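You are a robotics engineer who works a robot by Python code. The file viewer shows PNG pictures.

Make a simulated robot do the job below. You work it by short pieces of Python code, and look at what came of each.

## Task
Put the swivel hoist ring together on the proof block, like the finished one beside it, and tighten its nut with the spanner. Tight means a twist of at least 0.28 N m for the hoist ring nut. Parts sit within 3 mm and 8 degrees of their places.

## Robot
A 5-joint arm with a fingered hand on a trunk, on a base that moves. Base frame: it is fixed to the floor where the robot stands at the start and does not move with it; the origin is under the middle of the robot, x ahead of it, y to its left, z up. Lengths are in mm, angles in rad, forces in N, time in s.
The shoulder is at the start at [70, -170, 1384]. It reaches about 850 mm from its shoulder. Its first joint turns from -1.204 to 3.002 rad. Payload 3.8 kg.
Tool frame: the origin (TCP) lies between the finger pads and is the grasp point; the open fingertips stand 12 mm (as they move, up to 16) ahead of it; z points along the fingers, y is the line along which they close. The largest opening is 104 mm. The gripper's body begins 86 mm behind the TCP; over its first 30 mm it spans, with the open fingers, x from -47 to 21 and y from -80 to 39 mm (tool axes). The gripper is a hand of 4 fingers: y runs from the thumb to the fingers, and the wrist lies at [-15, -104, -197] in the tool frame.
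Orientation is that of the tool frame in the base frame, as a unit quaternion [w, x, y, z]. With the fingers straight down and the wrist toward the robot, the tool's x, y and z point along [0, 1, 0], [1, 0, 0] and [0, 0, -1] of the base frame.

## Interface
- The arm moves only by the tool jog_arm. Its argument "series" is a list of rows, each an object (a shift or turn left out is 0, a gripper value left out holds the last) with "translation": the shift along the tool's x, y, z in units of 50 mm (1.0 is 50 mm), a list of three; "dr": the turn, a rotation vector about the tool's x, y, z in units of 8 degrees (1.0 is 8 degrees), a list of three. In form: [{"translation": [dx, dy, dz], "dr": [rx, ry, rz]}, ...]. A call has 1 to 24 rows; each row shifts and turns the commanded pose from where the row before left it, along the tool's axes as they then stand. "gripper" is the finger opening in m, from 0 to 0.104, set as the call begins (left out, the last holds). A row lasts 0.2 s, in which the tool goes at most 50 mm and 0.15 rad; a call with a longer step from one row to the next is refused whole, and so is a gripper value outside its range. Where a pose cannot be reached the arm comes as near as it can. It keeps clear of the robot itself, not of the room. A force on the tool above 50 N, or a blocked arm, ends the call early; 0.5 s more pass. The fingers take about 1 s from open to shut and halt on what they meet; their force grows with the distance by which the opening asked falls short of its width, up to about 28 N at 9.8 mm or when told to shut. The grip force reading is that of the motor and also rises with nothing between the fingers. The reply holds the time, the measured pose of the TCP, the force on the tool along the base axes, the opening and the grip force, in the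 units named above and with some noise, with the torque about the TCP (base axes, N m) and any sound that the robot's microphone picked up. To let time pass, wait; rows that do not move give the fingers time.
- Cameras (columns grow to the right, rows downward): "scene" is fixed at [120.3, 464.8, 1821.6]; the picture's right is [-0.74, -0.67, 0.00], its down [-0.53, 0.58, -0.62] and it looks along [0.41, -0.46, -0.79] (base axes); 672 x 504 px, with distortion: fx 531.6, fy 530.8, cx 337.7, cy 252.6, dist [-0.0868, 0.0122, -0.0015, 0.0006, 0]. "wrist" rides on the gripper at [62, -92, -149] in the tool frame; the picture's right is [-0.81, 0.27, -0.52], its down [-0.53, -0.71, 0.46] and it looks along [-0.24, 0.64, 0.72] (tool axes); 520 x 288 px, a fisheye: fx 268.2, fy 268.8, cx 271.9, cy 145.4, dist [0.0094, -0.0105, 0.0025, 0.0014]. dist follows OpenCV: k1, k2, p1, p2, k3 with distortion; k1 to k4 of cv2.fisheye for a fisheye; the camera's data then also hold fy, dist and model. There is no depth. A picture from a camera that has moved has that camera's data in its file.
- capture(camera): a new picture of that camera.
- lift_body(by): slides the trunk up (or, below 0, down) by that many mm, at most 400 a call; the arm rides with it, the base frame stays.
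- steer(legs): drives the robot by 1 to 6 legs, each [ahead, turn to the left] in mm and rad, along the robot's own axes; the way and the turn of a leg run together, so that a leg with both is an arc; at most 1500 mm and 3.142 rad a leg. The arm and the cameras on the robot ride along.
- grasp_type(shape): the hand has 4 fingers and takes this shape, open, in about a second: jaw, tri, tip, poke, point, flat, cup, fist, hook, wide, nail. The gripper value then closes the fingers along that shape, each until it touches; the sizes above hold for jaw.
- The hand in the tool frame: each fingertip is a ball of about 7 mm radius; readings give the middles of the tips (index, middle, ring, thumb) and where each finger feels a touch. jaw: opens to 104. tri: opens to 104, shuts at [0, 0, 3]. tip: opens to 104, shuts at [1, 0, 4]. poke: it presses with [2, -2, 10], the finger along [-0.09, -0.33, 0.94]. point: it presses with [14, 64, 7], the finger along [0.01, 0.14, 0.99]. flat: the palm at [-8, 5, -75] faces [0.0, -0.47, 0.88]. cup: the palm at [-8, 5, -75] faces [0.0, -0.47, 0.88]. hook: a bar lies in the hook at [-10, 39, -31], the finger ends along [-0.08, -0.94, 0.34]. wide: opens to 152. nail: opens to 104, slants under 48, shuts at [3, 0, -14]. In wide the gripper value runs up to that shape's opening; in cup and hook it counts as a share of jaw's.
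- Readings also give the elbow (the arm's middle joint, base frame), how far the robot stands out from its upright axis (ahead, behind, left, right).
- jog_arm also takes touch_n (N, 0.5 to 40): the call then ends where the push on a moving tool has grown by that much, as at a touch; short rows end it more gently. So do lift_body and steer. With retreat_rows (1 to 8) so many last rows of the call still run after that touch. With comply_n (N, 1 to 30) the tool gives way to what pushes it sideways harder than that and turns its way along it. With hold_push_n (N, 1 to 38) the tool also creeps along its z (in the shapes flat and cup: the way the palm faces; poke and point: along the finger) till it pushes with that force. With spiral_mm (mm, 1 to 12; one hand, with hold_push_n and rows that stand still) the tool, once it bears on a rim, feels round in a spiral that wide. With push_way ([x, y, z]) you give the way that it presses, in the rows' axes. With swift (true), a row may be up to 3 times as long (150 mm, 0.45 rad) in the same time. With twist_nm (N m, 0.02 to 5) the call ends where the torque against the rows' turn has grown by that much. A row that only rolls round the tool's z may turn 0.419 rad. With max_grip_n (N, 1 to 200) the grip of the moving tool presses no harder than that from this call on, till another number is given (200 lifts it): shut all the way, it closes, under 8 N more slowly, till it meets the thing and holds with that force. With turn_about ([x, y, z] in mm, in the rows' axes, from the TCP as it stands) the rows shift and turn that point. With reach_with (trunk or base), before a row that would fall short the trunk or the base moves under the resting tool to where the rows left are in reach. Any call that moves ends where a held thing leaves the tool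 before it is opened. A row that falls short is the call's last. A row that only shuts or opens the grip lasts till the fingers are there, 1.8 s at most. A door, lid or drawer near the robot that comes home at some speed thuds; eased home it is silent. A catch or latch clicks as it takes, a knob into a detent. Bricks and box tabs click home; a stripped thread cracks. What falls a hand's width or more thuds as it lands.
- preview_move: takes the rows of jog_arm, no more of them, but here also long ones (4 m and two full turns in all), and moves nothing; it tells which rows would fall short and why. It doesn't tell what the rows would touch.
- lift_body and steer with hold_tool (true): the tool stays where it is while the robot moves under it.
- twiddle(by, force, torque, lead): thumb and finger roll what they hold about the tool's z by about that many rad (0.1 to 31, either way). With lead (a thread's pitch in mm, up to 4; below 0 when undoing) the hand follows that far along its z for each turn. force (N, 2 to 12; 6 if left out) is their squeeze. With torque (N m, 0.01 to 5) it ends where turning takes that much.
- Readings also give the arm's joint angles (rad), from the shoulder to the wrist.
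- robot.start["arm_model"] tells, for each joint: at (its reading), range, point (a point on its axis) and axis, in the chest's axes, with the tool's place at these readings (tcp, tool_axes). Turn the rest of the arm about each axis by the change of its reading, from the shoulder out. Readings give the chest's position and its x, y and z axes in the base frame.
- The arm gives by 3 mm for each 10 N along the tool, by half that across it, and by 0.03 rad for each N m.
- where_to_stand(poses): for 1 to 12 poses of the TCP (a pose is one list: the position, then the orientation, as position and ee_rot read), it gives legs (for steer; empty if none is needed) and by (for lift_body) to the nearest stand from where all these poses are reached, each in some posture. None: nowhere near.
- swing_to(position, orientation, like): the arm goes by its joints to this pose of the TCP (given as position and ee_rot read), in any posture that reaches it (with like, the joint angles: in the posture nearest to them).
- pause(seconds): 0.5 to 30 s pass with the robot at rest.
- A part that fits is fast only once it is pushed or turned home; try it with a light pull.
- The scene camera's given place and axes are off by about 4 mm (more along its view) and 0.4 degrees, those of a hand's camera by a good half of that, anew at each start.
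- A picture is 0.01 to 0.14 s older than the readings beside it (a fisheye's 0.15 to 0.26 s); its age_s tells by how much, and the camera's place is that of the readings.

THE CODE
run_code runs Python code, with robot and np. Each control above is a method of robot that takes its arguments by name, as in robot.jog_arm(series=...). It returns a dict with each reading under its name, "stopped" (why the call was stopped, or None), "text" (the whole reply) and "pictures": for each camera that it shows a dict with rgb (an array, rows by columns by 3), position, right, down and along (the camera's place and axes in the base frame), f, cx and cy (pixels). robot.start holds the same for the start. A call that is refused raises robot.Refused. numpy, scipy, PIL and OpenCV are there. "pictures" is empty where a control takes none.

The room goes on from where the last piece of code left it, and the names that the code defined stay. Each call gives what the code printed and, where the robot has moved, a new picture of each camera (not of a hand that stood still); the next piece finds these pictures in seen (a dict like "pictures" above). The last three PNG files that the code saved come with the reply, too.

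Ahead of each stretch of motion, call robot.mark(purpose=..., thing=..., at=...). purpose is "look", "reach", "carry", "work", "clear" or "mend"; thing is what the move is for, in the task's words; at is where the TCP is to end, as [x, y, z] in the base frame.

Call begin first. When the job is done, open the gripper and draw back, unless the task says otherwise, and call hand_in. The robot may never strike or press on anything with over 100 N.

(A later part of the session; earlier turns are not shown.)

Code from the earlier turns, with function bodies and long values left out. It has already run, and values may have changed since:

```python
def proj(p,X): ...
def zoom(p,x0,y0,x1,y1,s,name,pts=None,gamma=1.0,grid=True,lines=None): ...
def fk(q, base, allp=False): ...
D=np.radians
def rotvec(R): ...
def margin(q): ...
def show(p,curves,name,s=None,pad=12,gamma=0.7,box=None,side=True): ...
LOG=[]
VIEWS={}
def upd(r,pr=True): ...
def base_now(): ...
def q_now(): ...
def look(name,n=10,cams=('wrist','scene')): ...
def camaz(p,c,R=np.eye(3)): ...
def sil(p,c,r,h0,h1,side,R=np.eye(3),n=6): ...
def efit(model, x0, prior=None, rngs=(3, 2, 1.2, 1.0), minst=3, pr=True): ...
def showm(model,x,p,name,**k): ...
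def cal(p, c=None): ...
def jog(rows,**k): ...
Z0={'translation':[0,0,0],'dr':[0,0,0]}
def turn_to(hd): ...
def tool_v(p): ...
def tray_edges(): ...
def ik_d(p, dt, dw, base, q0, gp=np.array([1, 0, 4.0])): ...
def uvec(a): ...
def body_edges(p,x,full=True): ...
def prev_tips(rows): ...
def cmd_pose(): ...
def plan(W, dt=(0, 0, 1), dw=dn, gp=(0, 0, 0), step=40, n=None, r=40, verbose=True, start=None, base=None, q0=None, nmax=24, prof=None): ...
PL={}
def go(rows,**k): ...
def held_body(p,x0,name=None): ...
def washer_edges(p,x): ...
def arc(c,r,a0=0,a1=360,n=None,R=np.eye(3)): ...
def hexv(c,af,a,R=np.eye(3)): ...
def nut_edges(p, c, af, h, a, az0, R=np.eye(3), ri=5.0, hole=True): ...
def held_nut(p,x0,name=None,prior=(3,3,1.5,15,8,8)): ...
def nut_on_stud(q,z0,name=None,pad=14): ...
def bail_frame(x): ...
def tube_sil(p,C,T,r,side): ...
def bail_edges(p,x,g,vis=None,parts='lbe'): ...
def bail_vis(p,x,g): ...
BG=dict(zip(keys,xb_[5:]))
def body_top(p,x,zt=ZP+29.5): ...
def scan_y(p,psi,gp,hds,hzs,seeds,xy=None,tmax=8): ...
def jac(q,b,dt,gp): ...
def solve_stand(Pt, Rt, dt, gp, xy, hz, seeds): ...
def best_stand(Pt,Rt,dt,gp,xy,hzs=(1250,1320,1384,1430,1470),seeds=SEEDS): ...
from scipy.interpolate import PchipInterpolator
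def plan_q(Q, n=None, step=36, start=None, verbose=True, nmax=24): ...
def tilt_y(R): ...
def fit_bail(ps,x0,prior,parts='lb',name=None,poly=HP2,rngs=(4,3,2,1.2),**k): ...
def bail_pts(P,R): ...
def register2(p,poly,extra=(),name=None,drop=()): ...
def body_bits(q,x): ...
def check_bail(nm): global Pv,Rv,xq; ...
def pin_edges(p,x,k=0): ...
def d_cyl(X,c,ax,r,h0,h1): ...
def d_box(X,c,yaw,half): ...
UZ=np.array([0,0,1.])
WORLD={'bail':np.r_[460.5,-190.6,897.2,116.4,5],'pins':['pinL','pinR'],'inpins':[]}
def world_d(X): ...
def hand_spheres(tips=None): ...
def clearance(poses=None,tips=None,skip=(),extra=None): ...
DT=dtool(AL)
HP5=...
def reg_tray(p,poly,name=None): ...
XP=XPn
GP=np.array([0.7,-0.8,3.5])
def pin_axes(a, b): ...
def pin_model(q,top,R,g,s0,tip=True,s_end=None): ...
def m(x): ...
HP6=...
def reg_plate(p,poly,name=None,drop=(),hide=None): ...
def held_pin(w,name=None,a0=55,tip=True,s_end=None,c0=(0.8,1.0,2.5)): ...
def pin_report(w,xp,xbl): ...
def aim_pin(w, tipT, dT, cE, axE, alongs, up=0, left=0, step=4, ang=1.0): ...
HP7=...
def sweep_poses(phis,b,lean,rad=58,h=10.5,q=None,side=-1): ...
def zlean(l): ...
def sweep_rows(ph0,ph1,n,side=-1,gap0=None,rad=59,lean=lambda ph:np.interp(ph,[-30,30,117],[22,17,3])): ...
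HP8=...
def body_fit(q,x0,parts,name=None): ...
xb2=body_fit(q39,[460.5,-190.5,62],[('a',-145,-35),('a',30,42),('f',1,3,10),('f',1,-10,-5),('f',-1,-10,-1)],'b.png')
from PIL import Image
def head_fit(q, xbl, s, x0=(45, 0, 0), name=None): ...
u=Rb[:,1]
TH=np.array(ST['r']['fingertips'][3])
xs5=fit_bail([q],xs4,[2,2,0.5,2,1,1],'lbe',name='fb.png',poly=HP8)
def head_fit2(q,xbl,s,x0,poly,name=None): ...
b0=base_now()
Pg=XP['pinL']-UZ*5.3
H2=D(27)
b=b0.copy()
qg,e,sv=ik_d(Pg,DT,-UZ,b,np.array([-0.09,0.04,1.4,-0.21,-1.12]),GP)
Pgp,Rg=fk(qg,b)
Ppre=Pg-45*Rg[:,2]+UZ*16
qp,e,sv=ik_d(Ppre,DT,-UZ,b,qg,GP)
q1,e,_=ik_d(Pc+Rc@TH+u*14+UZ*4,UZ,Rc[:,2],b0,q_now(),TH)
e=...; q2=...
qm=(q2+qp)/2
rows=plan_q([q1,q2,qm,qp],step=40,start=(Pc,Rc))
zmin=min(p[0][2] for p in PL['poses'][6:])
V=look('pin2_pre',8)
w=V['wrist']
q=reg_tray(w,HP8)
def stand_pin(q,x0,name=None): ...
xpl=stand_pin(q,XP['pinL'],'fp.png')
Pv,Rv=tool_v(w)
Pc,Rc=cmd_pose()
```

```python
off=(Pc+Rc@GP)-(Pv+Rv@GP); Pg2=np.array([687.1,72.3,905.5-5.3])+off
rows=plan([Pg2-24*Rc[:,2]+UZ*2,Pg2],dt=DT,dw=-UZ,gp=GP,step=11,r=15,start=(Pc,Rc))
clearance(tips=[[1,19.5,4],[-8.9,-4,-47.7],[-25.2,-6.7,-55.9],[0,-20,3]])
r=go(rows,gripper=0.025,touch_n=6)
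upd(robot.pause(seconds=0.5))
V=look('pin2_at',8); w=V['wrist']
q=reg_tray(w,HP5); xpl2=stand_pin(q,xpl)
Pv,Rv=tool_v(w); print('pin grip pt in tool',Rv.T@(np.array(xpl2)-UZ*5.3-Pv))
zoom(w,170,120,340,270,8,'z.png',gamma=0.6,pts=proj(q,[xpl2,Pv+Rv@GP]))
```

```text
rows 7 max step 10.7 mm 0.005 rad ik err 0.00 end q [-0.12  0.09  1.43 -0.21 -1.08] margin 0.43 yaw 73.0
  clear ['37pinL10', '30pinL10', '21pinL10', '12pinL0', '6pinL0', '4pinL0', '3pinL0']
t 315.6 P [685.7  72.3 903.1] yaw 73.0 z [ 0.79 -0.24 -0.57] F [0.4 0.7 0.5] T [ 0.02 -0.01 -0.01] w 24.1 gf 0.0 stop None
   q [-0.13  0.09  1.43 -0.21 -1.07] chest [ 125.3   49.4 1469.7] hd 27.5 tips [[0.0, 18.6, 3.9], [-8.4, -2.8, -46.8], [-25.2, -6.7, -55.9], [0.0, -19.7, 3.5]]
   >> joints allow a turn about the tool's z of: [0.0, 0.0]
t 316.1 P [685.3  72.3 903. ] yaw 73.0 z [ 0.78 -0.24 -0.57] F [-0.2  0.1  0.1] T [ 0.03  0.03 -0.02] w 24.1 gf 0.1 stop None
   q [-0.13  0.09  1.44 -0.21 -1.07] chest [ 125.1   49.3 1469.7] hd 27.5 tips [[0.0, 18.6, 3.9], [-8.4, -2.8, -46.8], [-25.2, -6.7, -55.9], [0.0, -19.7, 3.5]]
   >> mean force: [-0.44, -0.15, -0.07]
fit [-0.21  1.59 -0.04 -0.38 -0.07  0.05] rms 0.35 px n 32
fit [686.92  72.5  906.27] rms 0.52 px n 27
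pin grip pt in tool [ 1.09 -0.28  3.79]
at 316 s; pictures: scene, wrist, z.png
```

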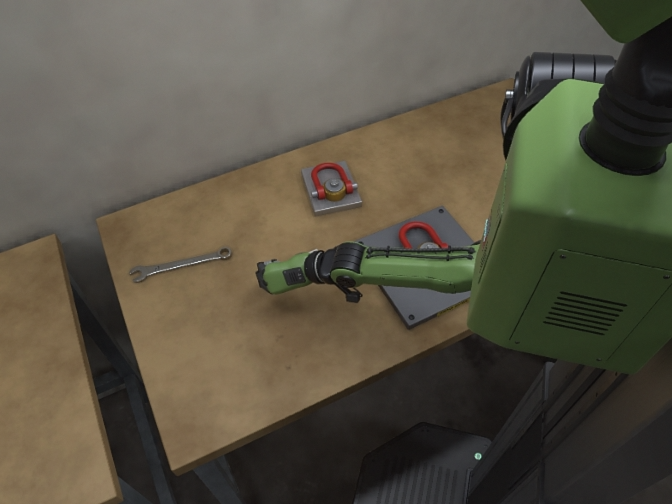

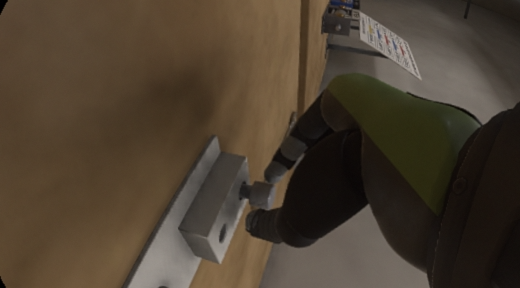

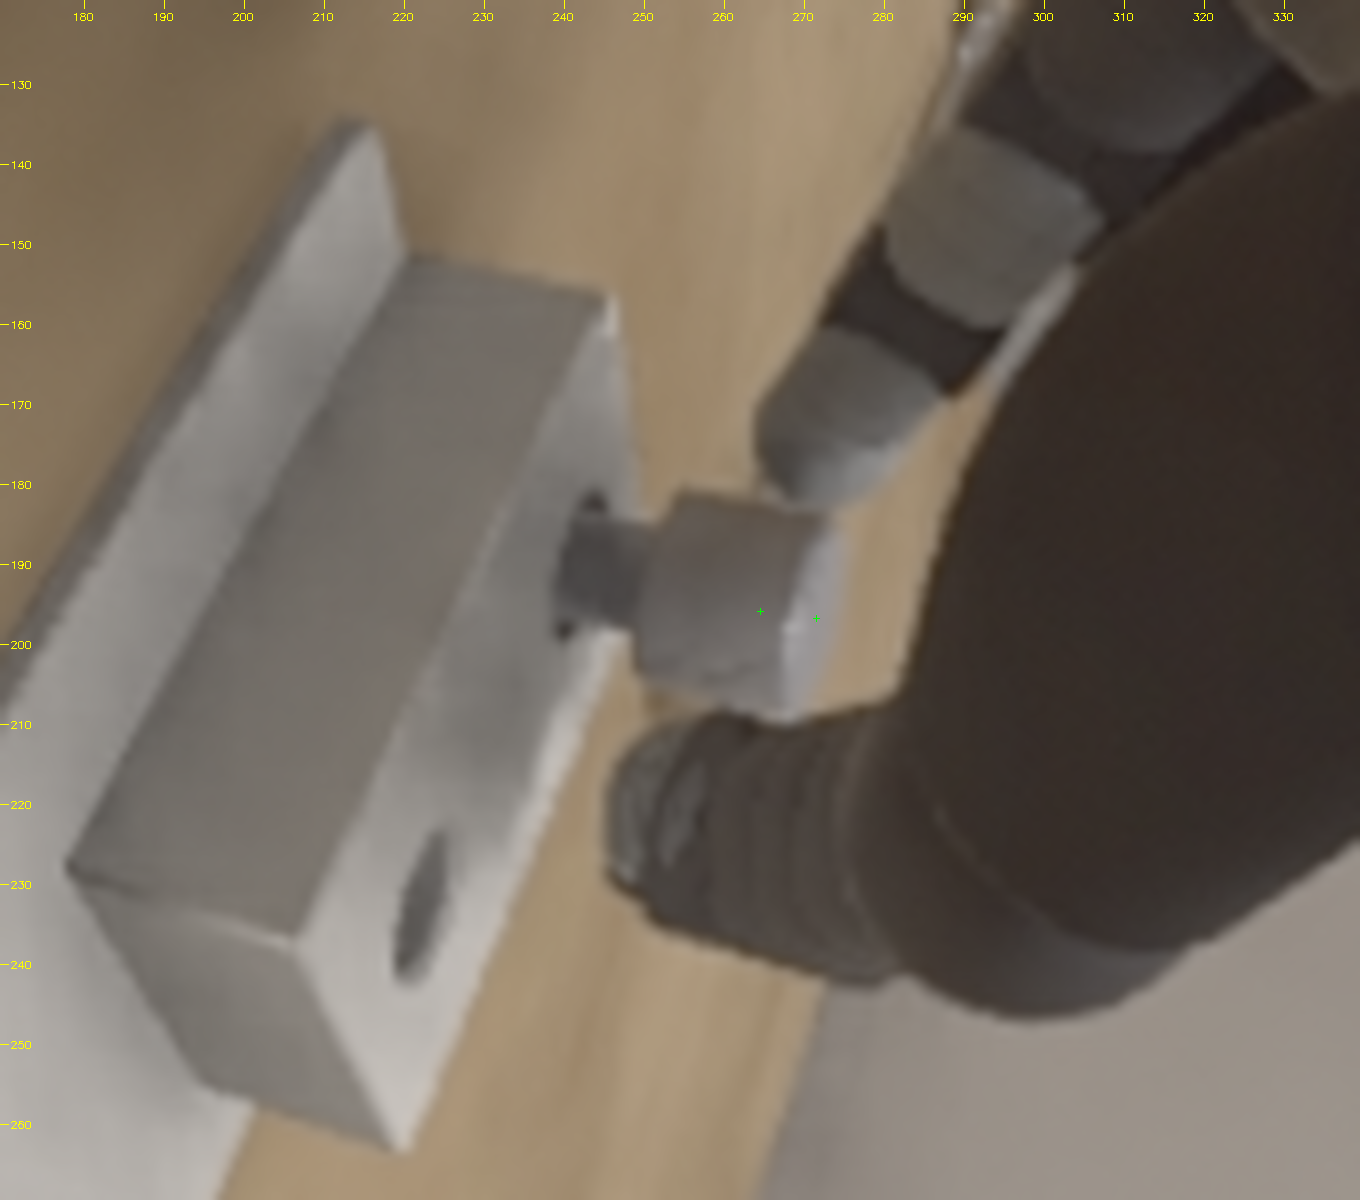

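```python
r=jog([Z0]*4 if isinstance(Z0,dict) else Z0*4,gripper=0.0,max_grip_n=20)
print([ (l['clock'],l['grip_width'],l['gripper_force'],l['fingertips']) for l in LOG if 239<l['clock']<241.5])
V=look('pin2_grip',8); w=V['wrist']
zoom(w,200,130,330,260,6,'z1.png',gamma=0.6); zoom(VIEWS['pin1_grip']['wrist'],200,130,330,260,6,'z2.png',gamma=0.6)
Image.fromarray(np.hstack([np.array(Image.open('z1.png')),np.array(Image.open('z2.png'))])).save('z.png')
import os; os.remove('z1.png'); os.remove('z2.png')
```

```text
t 317.8 P [685.4  73.  903.3] yaw 73.0 z [ 0.78 -0.24 -0.57] F [ 0.3  0.9 -0.2] T [ 0.   -0.01  0.01] w 13.9 gf 19.5 stop None
   q [-0.13  0.09  1.44 -0.21 -1.07] chest [ 125.1   49.2 1469.7] hd 27.5 tips [[0.2, 13.8, 4.6], [-7.5, -3.1, -53.8], [-24.9, -5.3, -63.5], [0.2, -11.5, 2.1]]
   >> mean force: [0.01, -0.08, -0.02]
   >> touch: [[-0.3, 10.3, 4.6], -, -, [0.8, -7.5, 2.2]]
   >> joints allow a turn about the tool's z of: [0.0, 0.0]
[(239.2, 16.6, 9.1, [[-0.1, 13.6, 2.8], [-9.1, -2.7, -58.1], [-25.4, -4.9, -64.9], [-0.5, -13.7, 2.0]]), (240.6, 16.8, 9.1, [[-0.1, 13.6, 2.8], [-9.1, -2.7, -58.1], [-25.4, -4.9, -64.9], [0.4, -12.8, 2.3]]), (241.1, 16.8, 8.7, [[-0.1, 13.6, 2.8], [-9.1, -2.7, -58.1], [-25.4, -4.9, -64.9], [0.4, -12.8, 2.3]])]
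at 318 s; pictures: scene, wrist, z.png
```

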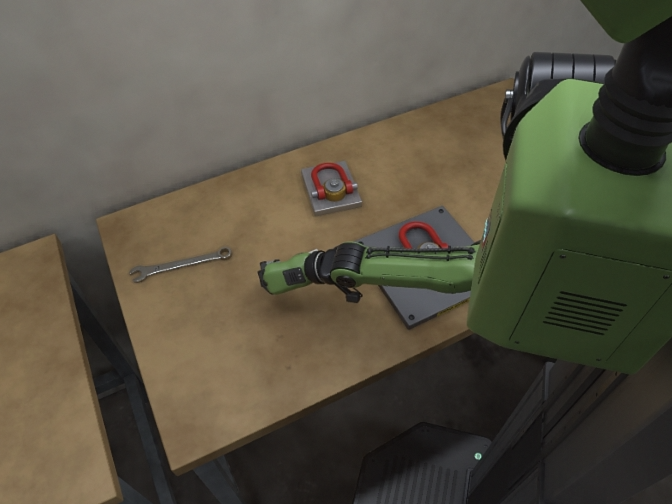

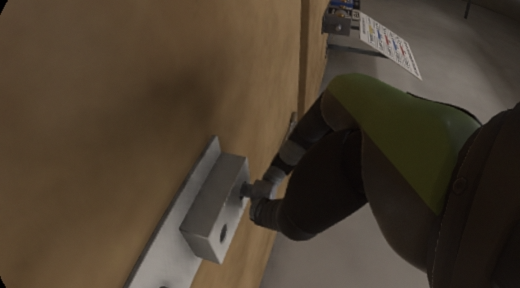

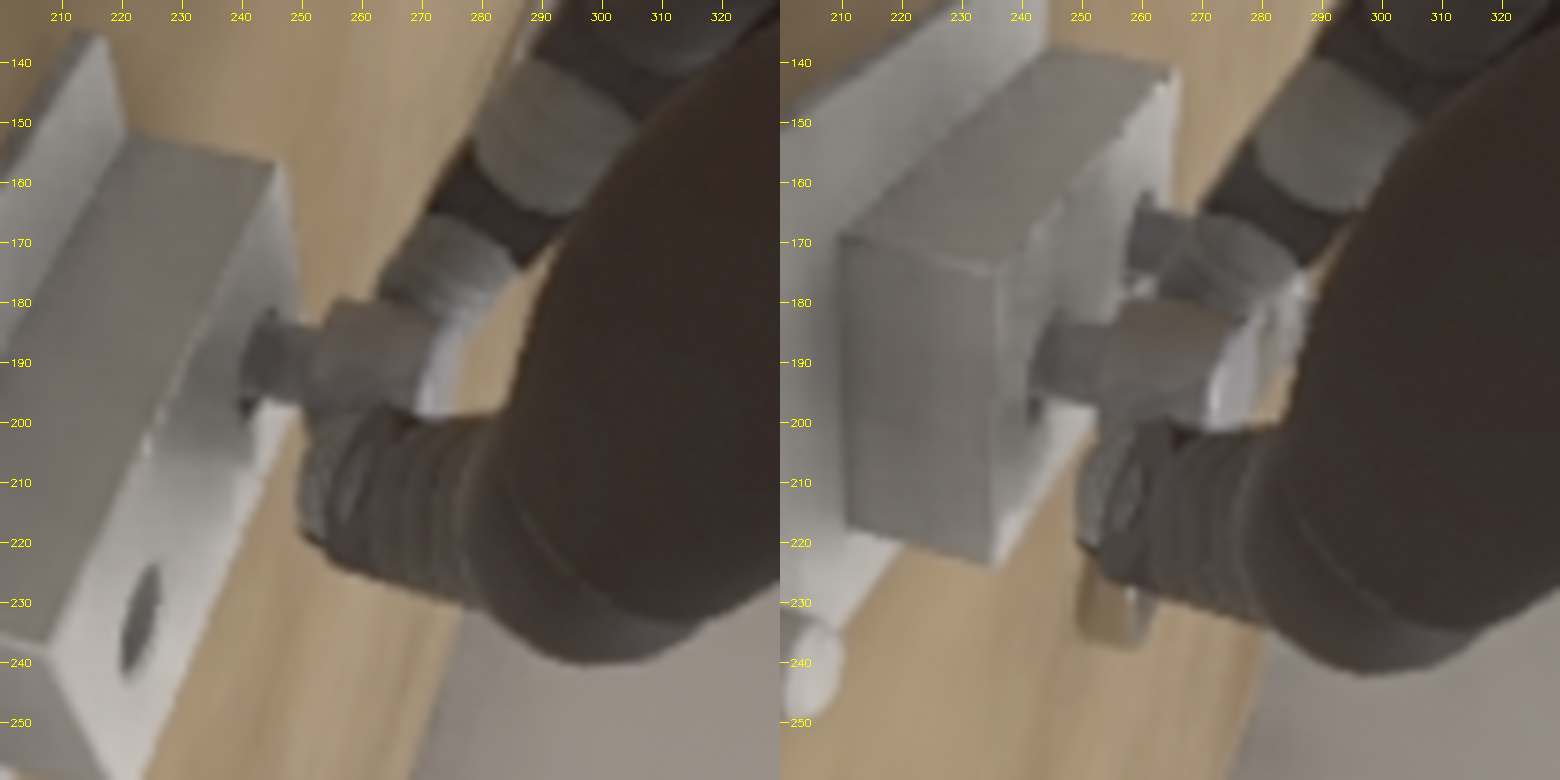

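```python
Pc,Rc=cmd_pose()
rows=plan([Pc+Rc@GP+UZ*36],dt=DT,dw=Rc@DT,gp=GP,step=9,start=(Pc,Rc))
robot.mark(purpose='carry',thing='second shoulder pin',at=[445.,-227.,899.])
r=go(rows)
V=look('pin2_up',8); w=V['wrist']
xp2=held_pin(w,'hp.png',c0=(0.8,1.0,3.3))
WORLD['pins']=[]
c,Rb=bail_frame(np.r_[xs5[:4],0]); e1=Rb[:,0]; u=Rb[:,1]
dT=pin_axes(xp2[3],xp2[4])[:,2]; tipT=xp2[:3]+dT*(13.8+27.6-6-xp2[5]); print(dT,tipT)
b0=base_now()
for h in (-4,0,2,4,6,8,12):
    b=b0.copy(); b[2]=D(h)
    for a in (-55,-15):
        qq,e,sv=ik_d(c+u*a,dT,u,b,np.array([-0.79,0.69,1.65,-0.03,1.56]),tipT); P,R=fk(qq,b); print(h,a,qq,'e %.2f m %.2f sv %.0f'%(e,margin(qq),sv),'ty',R[:,1])
```

```text
rows 6 max step 7.8 mm 0.000 rad ik err 0.00 end q [-0.16  0.1   1.59 -0.35 -1.07] margin 0.49 yaw 73.0
t 319.4 P [683.5  72.7 938.7] yaw 73.0 z [ 0.78 -0.24 -0.57] F [ 0.3  0.8 -0.6] T [-0.02  0.05  0.01] w 13.9 gf 19.8 stop None
   q [-0.16  0.1   1.6  -0.34 -1.07] chest [ 125.3   49.2 1469.7] hd 27.5 tips [[0.2, 13.8, 4.6], [-8.0, -1.7, -58.6], [-25.3, -4.2, -66.2], [0.2, -11.5, 2.1]]
   >> touch: [[-0.4, 9.7, 3.8], -, -, [1.3, -8.9, 2.6]]
   >> joints allow a turn about the tool's z of: [0.0, 0.0]
fit [ 0.81  1.03  3.29 55.06 -1.49 -0.3 ] rms 0.44 px n 53
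[ 0.82 -0.03  0.57] [30.06  0.1  23.73]
-4 -55 [-0.64  0.51  1.56  0.16  1.15] e 0.00 m 0.52 sv 63 ty [ 0.83 -0.5   0.25]
-4 -15 [-0.6   0.39  1.57  0.16  1.02] e 0.00 m 0.56 sv 58 ty [ 0.81 -0.49  0.31]
0 -55 [-0.7   0.59  1.62  0.04  1.33] e 0.00 m 0.45 sv 77 ty [ 0.85 -0.51  0.11]
0 -15 [-0.65  0.48  1.65 -0.    1.21] e 0.00 m 0.50 sv 77 ty [ 0.85 -0.51  0.16]
2 -55 [-0.73  0.63  1.63  0.01  1.42] e 0.00 m 0.42 sv 81 ty [ 0.86 -0.51  0.05]
2 -15 [-0.68  0.52  1.68 -0.05  1.29] e 0.00 m 0.47 sv 83 ty [ 0.85 -0.51  0.1 ]
4 -55 [-0.76  0.67  1.65 -0.02  1.5 ] e 0.00 m 0.39 sv 85 ty [ 0.86 -0.51 -0.01]
4 -15 [-0.71  0.56  1.69 -0.09  1.38] e 0.00 m 0.44 sv 88 ty [ 0.86 -0.51  0.04]
6 -55 [-0.79  0.7   1.65 -0.04  1.58] e 0.00 m 0.36 sv 87 ty [ 0.86 -0.51 -0.06]
6 -15 [-0.74  0.6   1.7  -0.12  1.46] e 0.00 m 0.42 sv 91 ty [ 0.86 -0.51 -0.01]
8 -55 [-0.83  0.74  1.65 -0.05  1.66] e 0.00 m 0.32 sv 88 ty [ 0.85 -0.51 -0.11]
8 -15 [-0.77  0.63  1.71 -0.13  1.54] e 0.00 m 0.39 sv 94 ty [ 0.86 -0.51 -0.06]
12 -55 [-0.89  0.8   1.65 -0.05  1.82] e 0.00 m 0.26 sv 89 ty [ 0.84 -0.5  -0.2 ]
12 -15 [-0.83  0.7   1.71 -0.15  1.7 ] e 0.00 m 0.32 sv 96 ty [ 0.85 -0.51 -0.15]
at 319 s; pictures: scene, wrist, hp.png
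```

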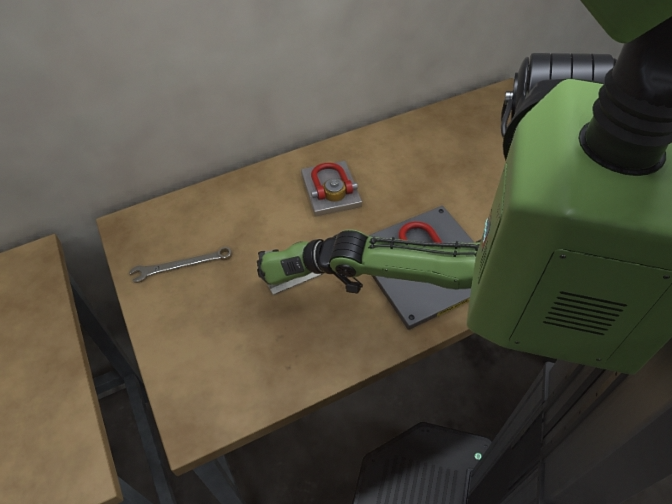

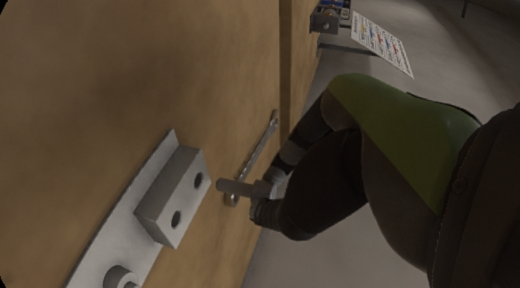

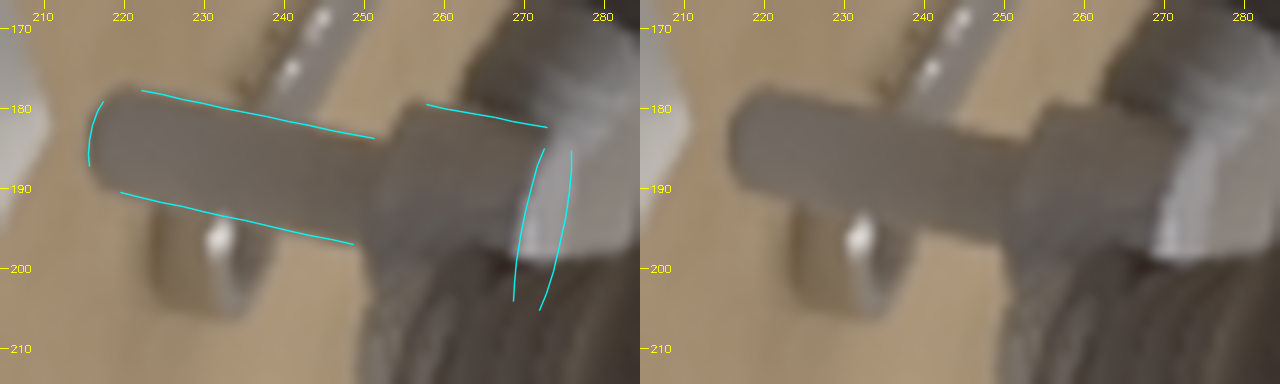

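```python
H3=D(4.5); b=b0.copy(); b[2]=H3
PS=np.array([[*(tipT-dT*s),5.0] for s in (3,12,22)]+[[*(tipT-dT*33),9.5]])
qn=q_now()
clearance([fk(qn,np.r_[b0[:2],D(h),b0[3]]) for h in np.linspace(27.5,3,8)],extra=PS)
qh,e,_=ik_d(c-u*62+UZ*30,dT,u,b,np.array([-0.79,0.69,1.65,-0.03,1.56]),tipT); print(qh,e)
for bump in (0,0.06,0.12):
    qm=(qn+qh)/2; qm[2]+=bump; Q=np.array([qn,qm,qh]); uu=np.r_[0,np.cumsum(np.linalg.norm(np.diff(Q,axis=0),axis=1))]
    ps=[fk(x,b) for x in PchipInterpolator(uu,Q)(np.linspace(0,uu[-1],14))]
    print(bump,[p[0].round(0).astype(int).tolist() for p in ps],'rot',sum(np.linalg.norm(rotvec(a[1]@c_[1].T)) for a,c_ in zip(ps[1:],ps[:-1]))); clearance(ps,extra=PS)
```

```text
clear ['15holder19', '15holder19', '20holder19', '23peg19', '38table19', '38table19', '38table19', '38table19']
[-0.86  0.83  1.77 -0.11  1.71] 2.2737367544323206e-13
0 [[648, -147, 939], [624, -167, 925], [600, -185, 914], [578, -201, 906], [556, -215, 900], [535, -228, 897], [516, -239, 896], [497, -248, 897], [480, -256, 899], [464, -262, 904], [449, -268, 909], [435, -272, 916], [422, -276, 923], [410, -279, 931]] rot 2.0674828799986593
  clear ['38table19', '18plate19', '-1plate19', '-13plate19', '-13plate19', '-12plate19', '-14plate19', '-12plate19', '-10bail22', '-8bail20', '-8bail19', '1eyes19', '10eyes19', '22eyes19']
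0.06 [[648, -147, 939], [627, -165, 933], [608, -181, 929], [588, -194, 926], [569, -205, 924], [550, -215, 922], [530, -224, 920], [511, -233, 917], [491, -242, 917], [473, -249, 918], [456, -257, 920], [440, -264, 923], [424, -271, 927], [410, -279, 931]] rot 2.0791657192258417
  clear ['38table19', '25plate19', '12plate19', '7plate19', '7plate19', '-0bail19', '-6bail19', '8bail19', '2bail10', '2body19', '3body19', '0eyes19', '7eyes19', '22eyes19']
0.12 [[648, -147, 939], [631, -164, 942], [615, -177, 944], [598, -187, 947], [581, -195, 948], [563, -202, 948], [543, -210, 945], [523, -219, 939], [502, -228, 935], [482, -236, 933], [463, -245, 931], [445, -255, 931], [427, -266, 931], [410, -279, 931]] rot 2.1020218599014466
  clear ['38table19', '33plate19', '28plate19', '28plate19', '32plate19', '30bail19', '19bail19', '12bail19', '15body11', '1body19', '0body19', '4body19', '8eyes19', '22eyes19']
at 319 s; pictures: none, as the robot has not moved
```

```python
qa=qn*0.65+qh*0.35; qa[2]+=0.13; qb=qn*0.28+qh*0.72; qb[2]+=0.17; qb[1]+=0.05
Q=np.array([qn,qa,qb,qh]); uu=np.r_[0,np.cumsum(np.linalg.norm(np.diff(Q,axis=0),axis=1))]
ps=[fk(x,b) for x in PchipInterpolator(uu,Q)(np.linspace(0,uu[-1],18))]
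print([p[0].round(0).astype(int).tolist() for p in ps]); clearance(ps,extra=PS)
```

```text
[[648, -147, 939], [635, -159, 941], [622, -169, 943], [610, -178, 945], [597, -185, 948], [585, -192, 950], [572, -198, 952], [560, -203, 954], [548, -208, 958], [537, -213, 963], [526, -216, 967], [513, -219, 969], [500, -222, 970], [485, -226, 967], [469, -234, 961], [451, -246, 952], [431, -261, 942], [410, -279, 931]]
  clear ['38table19', '34plate19', '30plate19', '28plate19', '29plate19', '33plate19', '36plate19', '34bail19', '34bail19', '37bail19', '40nut12', '41nut11', '39nut11', '31nut19', '22nut19', '17nut19', '20eyes19', '22eyes19']
at 319 s; pictures: none, as the robot has not moved
```

```python
r=turn_to(H3)
b=base_now(); qn=q_now()
qh,e,_=ik_d(c-u*62+UZ*26,dT,u,b,qh,tipT)
qa=qn*0.65+qh*0.35; qa[2]+=0.135; qb=qn*0.28+qh*0.72; qb[2]+=0.18; qb[1]+=0.055
rows=plan_q([qa,qb,qh],step=38); clearance(extra=PS)
S=np.vstack([hand_spheres(),PS]); cm=min(min((v-S[:,3]).min() for v in world_d(S[:,:3]@R.T+P).values()) for P,R in PL['poses']); print(cm); assert cm>12
r=go(rows)
upd(robot.pause(seconds=0.5),pr=False)
V=look('pin2_high',8); w=V['wrist']
Image.fromarray(w['rgb']).resize((1560,864),Image.BICUBIC).save('w.png')
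```

```text
t 321.1 P [ 647.4 -149.6  938.7] yaw 49.6 z [ 0.62 -0.53 -0.57] F [ 0.1 -0.2 -0.7] T [-0.04  0.01 -0.01] w 13.9 gf 19.6 stop None
   q [-0.16  0.1   1.59 -0.34 -1.07] chest [ 125.4   49.6 1469.7] hd 4.2 tips [[0.2, 13.8, 4.6], [-8.0, -1.7, -58.6], [-25.3, -4.2, -66.2], [0.2, -11.5, 2.1]]
   >> touch: [[1.2, 10.7, 4.2], -, -, [1.1, -8.2, 2.5]]
rows 23 max step 19.0 mm 0.122 rad margin 0.31
  path [[645, -152, 939], [641, -156, 940], [635, -160, 941], [628, -166, 943], [619, -173, 945], [608, -180, 947], [595, -187, 950], [582, -193, 952], [569, -199, 954], [556, -205, 958], [544, -211, 963], [531, -215, 968], [519, -218, 971], [506, -220, 972], [493, -223, 970], [479, -229, 965], [464, -237, 957], [450, -247, 949], [437, -256, 942], [427, -265, 937], [419, -271, 932], [413, -276, 929], [410, -279, 927]]
  clear ['39table19', '38plate19', '35plate19', '32plate19', '30plate19', '29plate19', '31plate19', '35plate19', '39bail19', '36bail19', '39bail19', '41nut12', '43nut11', '41nut11', '37nut19', '27nut19', '19nut19', '16nut19', '19body19', '15eyes19', '14eyes19', '17eyes19', '20eyes19']
13.978716022707669
t 326.0 P [ 410.2 -278.   927.3] yaw -30.9 z [ 0.23  0.52 -0.82] F [-0.5  0.4 -0.1] T [ 0.    0.   -0.03] w 13.8 gf 19.7 stop None
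   q [-0.84  0.81  1.75 -0.1   1.67] chest [ 125.    48.9 1469.7] hd 4.2 tips [[2.2, 13.8, 3.3], [-8.0, -1.7, -58.6], [-25.3, -4.2, -66.2], [2.4, -12.4, 1.9]]
   >> touch: [[0.2, 9.8, 5.1], -, -, [1.9, -8.3, 1.7]]
   >> joints allow a turn about the tool's z of: [0.0, -0.175]
at 327 s; pictures: scene, wrist, w.png
```

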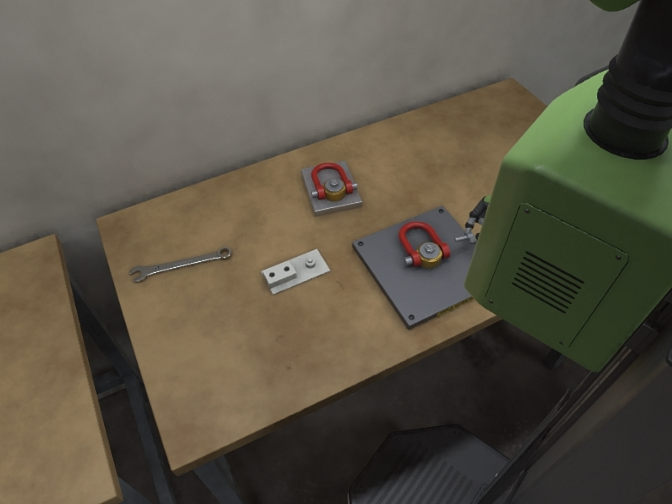

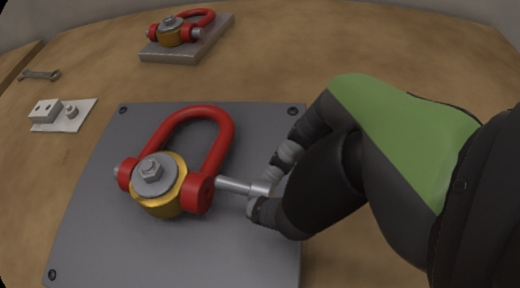

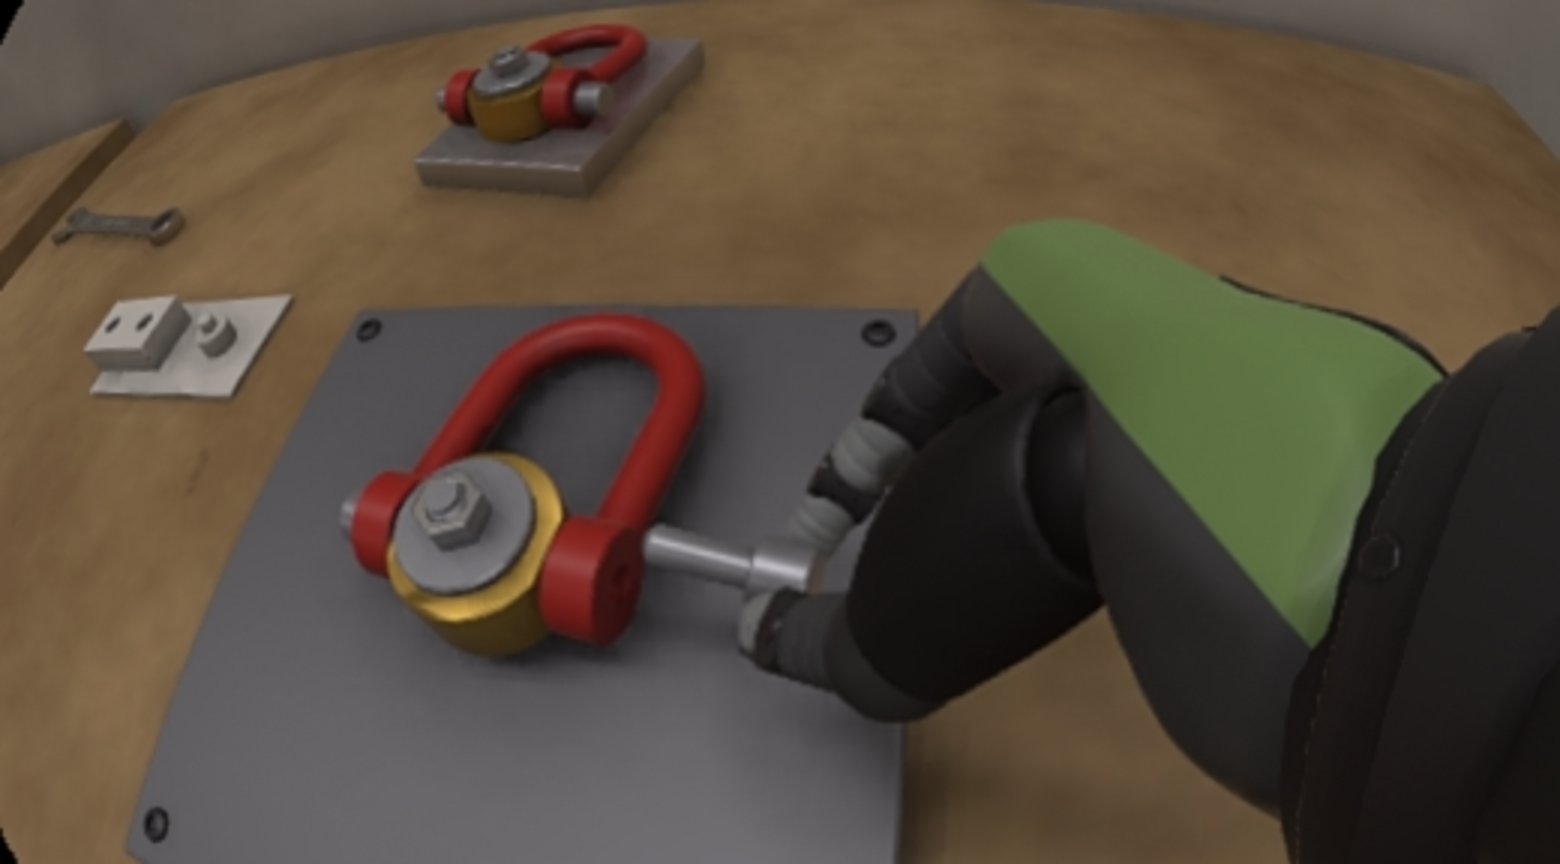

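```python
print(HP5,HP6,HP7)
HP9=np.array([[212,170],[250,172],[262,168],[280,125],[322,75],[350,65],[520,100],[520,288],[420,288],[385,245],[365,210],[305,246],[275,240],[243,222],[243,200],[212,192]],float)
xp2=held_pin(w,'hp.png',c0=(2.6,0.7,2.6))
q=reg_plate(w,HP9,hide=1)
xs6=fit_bail([q],xs5,[2,2,0.5,2,1,1],'lbe',name='fb.png',poly=HP9)
xb6=body_fit(q,xb2,[('a',-155,-30),('a',32,80)] ,'fbody.png')
tipT,dT,cE,axE=pin_report(w,xp2,xs6)
```

```text
[[243. 205.]
 [262. 200.]
 [282. 190.]
 [260. 178.]
 [268. 150.]
 [300. 105.]
 [325.  75.]
 [350.  65.]
 [520. 100.]
 [520. 288.]
 [330. 288.]
 [300. 252.]
 [243. 238.]] [[215. 172.]
 [262. 170.]
 [268. 150.]
 [300. 105.]
 [325.  75.]
 [350.  65.]
 [520. 100.]
 [520. 288.]
 [425. 288.]
 [420. 268.]
 [385. 245.]
 [370. 205.]
 [310. 248.]
 [245. 232.]
 [245. 205.]
 [215. 195.]] [[250. 172.]
 [262. 170.]
 [268. 150.]
 [300. 105.]
 [325.  75.]
 [350.  65.]
 [520. 100.]
 [520. 288.]
 [425. 288.]
 [420. 268.]
 [385. 245.]
 [370. 205.]
 [310. 248.]
 [245. 232.]
 [243. 205.]
 [245. 195.]]
fit [ 2.6   0.89  2.59 55.56  0.33 -0.04] rms 0.48 px n 44
Traceback (most recent call last):
  File "code121", line 4, in <module>
    q=reg_plate(w,HP9,hide=1)
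  File "code90", line 4, in reg_plate
    cur=[c for i,c in enumerate(plate_edges(p,PLATE)) if i not in drop]; q0=cal(p); mk=[free(q0,X,poly) for X,_ in cur]
                                                                                        ~~~~^^^^^^^^^^^
  File "code29", line 13, in free
    if p['model']=='fisheye': ok&=np.array([cv2.pointPolygonTest(HANDPOLY if poly is None else poly,(float(a),float(b)),False)<0 for a,b in uv])
                                            ~~~~~~~~~~~~~~~~~~~~^^^^^^^^^^^^^^^^^^^^^^^^^^^^^^^^^^^^^^^^^^^^^^^^^^^^^^^^^^^^^^
cv2.error: OpenCV(4.12.0) /io/opencv/modules/imgproc/src/geometry.cpp:105: error: (-215:Assertion failed) total >= 0 && (depth == CV_32S || depth == CV_32F) in function 'pointPolygonTest'
at 327 s; pictures: hp.png
```

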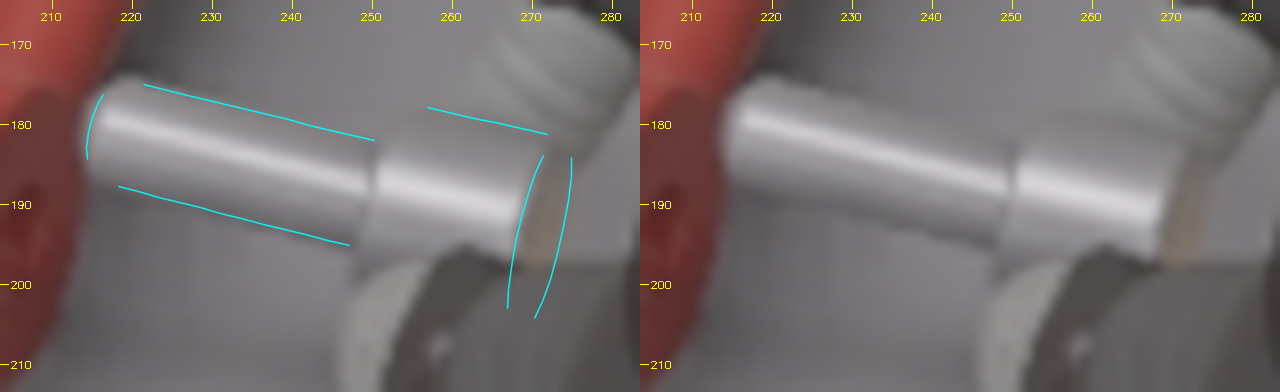

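```python
HP9=HP9.astype(np.float32)
q=reg_plate(w,HP9,hide=1)
xs6=fit_bail([q],xs5,[2,2,0.5,2,1,1],'lbe',name='fb.png',poly=HP9)
tipT,dT,cE,axE=pin_report(w,xp2,xs6)
Vs=look('pin2_high_s',30,cams=('scene',)); s_=cal(Vs['scene'])
Pv,Rv=tool_v(w)
T=Pv+Rv@tipT; d=Rv@dT; Rp=Rv@pin_axes(xp2[3],xp2[4]); top=T-d*41.4
show(s_,[sil(s_,top,4.7,14,41,1,Rp)[0],sil(s_,top,4.7,14,41,-1,Rp)[0],sil(s_,top,8.5,0,13.8,1,Rp)[0],sil(s_,top,8.5,0,13.8,-1,Rp)[0]]+[X for X,_ in bail_edges(s_,xs6,BG,bail_vis(s_,xs6,BG),'e')],'fs.png',pad=6)
zoom(w,110,130,230,230,10,'z.png',gamma=0.7)
```

```text
fit [-0.11 -0.13 -1.35  1.18 -0.1  -1.06] rms 0.25 px n 95
fit [ 460.1  -192.13  898.73  -28.91    5.43   -0.08] rms 0.37 px n 112
tip: along -59.2 (face at -42.6) left -1.12 up 27.75 | pin yaw off -2.2 pitch 0.2
at 327 s; pictures: fb.png, fs.png, z.png
```

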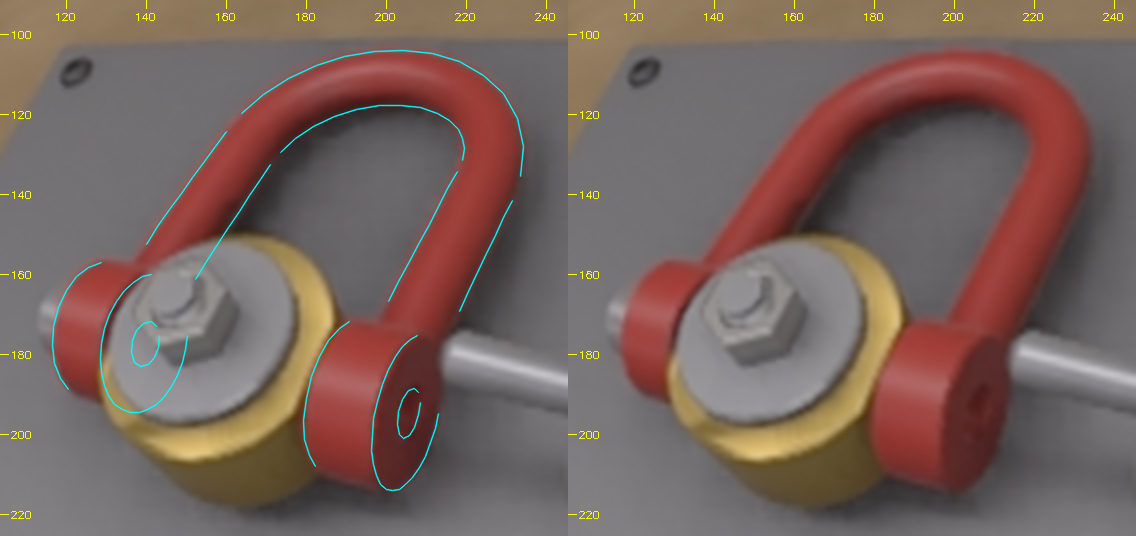

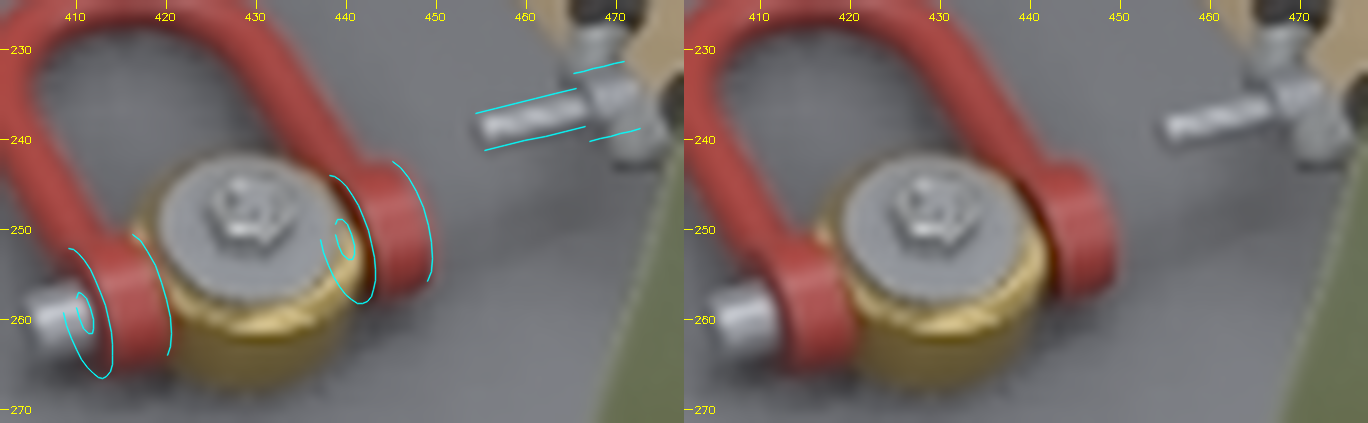

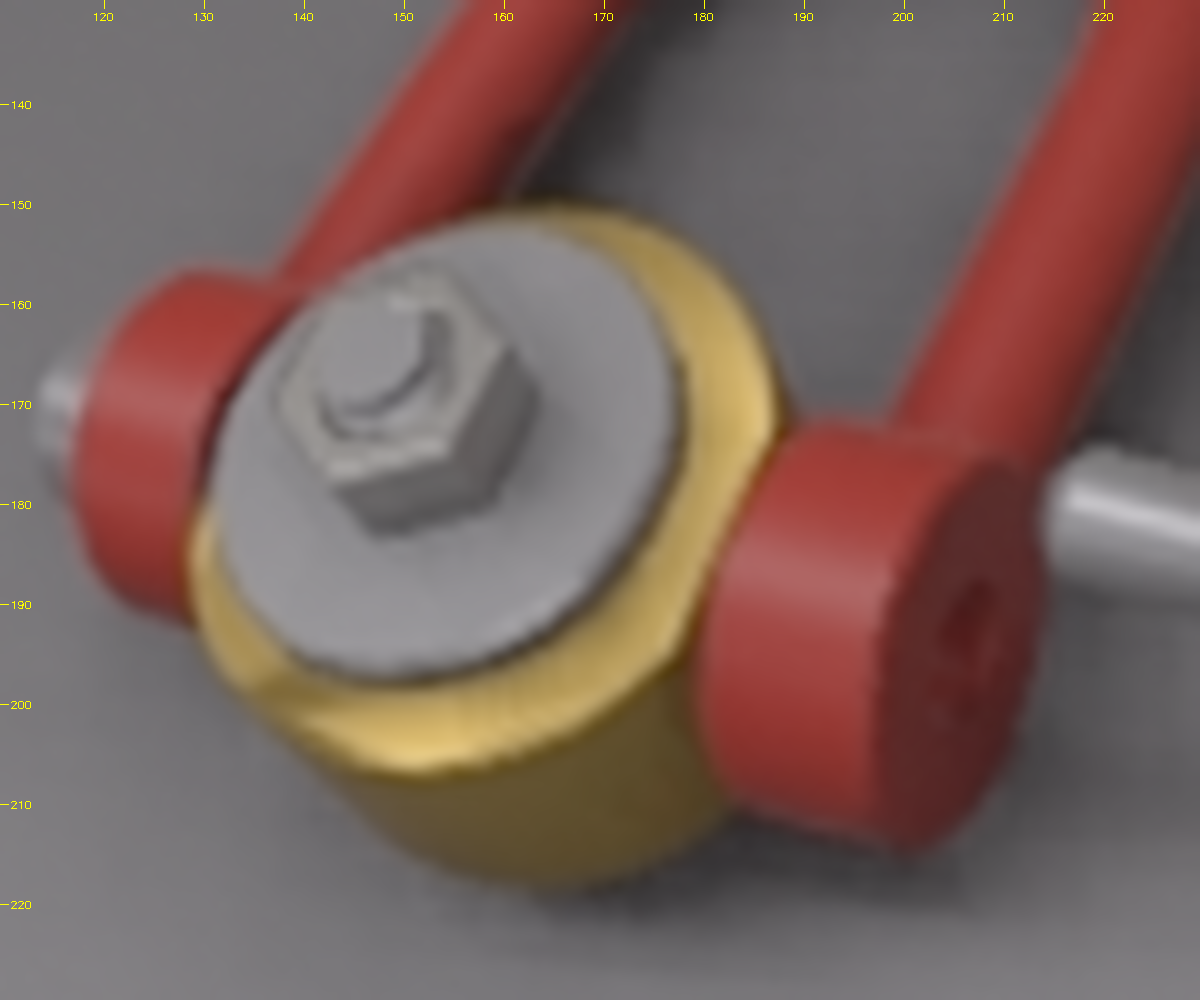

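```python
Pv,Rv=tool_v(w); Pc,Rc=cmd_pose(); off=(Pc+Rc@tipT)-(Pv+Rv@tipT); dw=Rc@dT+(axE-Rv@dT); dw/=np.linalg.norm(dw); print(off)
rows=plan([cE+axE*-56+UZ*4+off,cE+axE*-48+off],dt=dT,dw=dw,gp=tipT,step=7,r=6,start=(Pc,Rc),prof=lambda f:min(1,f*1.5))
WORLD['bail']=np.r_[xs6[:2],897.8,xs6[3],5.]; PS=np.array([[*(tipT-dT*s),4.7] for s in (4.7,12,22)]); clearance(extra=PS)
r=go(rows,touch_n=4)
upd(robot.pause(seconds=0.5),pr=False)
V=look('pin2_near',8); w=V['wrist']
xp2=held_pin(w,'hp.png',c0=(2.6,0.8,2.6),a0=55.3)
q=reg_plate(w,HP9,hide=1)
xs7=fit_bail([q],xs6,[2,2,0.5,2,1,1],'lbe',name='fb.png',poly=HP9)
tipT,dT,cE,axE=pin_report(w,xp2,xs7)
zoom(w,150,130,290,230,10,'z.png',gamma=0.7)
```

```text
[-1.41 -1.51  0.18]
rows 7 max step 6.0 mm 0.027 rad ik err 0.00 end q [-0.75  0.65  1.63  0.01  1.45] margin 0.32 yaw -28.8
  clear ['21eyes19', '18eyes19', '17eyes19', '16eyes19', '11plate0', '9plate0', '7eyes19']
t 329.1 P [ 414.9 -270.4  899.9] yaw -28.6 z [ 0.29  0.49 -0.82] F [-0.5  0.2 -0.6] T [-0.01  0.    0.02] w 13.2 gf 19.9 stop None
   q [-0.76  0.66  1.63  0.01  1.45] chest [ 125.    49.  1469.7] hd 4.2 tips [[0.7, 13.8, 4.3], [-8.0, -1.7, -58.6], [-25.3, -4.2, -66.2], [1.0, -13.0, 3.0]]
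   >> touch: [[1.2, 9.3, 4.1], -, -, [2.2, -8.2, 2.0]]
   >> joints allow a turn about the tool's z of: [0.0, 0.0]
fit [ 2.59  0.1   2.61 55.29  0.06  0.4 ] rms 0.37 px n 48
fit [-1.08 -0.28  0.01  2.11 -0.15 -2.42] rms 0.29 px n 84
fit [ 459.96 -191.76  898.65  -29.01    5.14   -0.12] rms 0.45 px n 117
tip: along -49.6 (face at -42.6) left 1.02 up 1.30 | pin yaw off 0.4 pitch -0.2
at 330 s; pictures: scene, wrist, hp.png, fb.png, z.png
```

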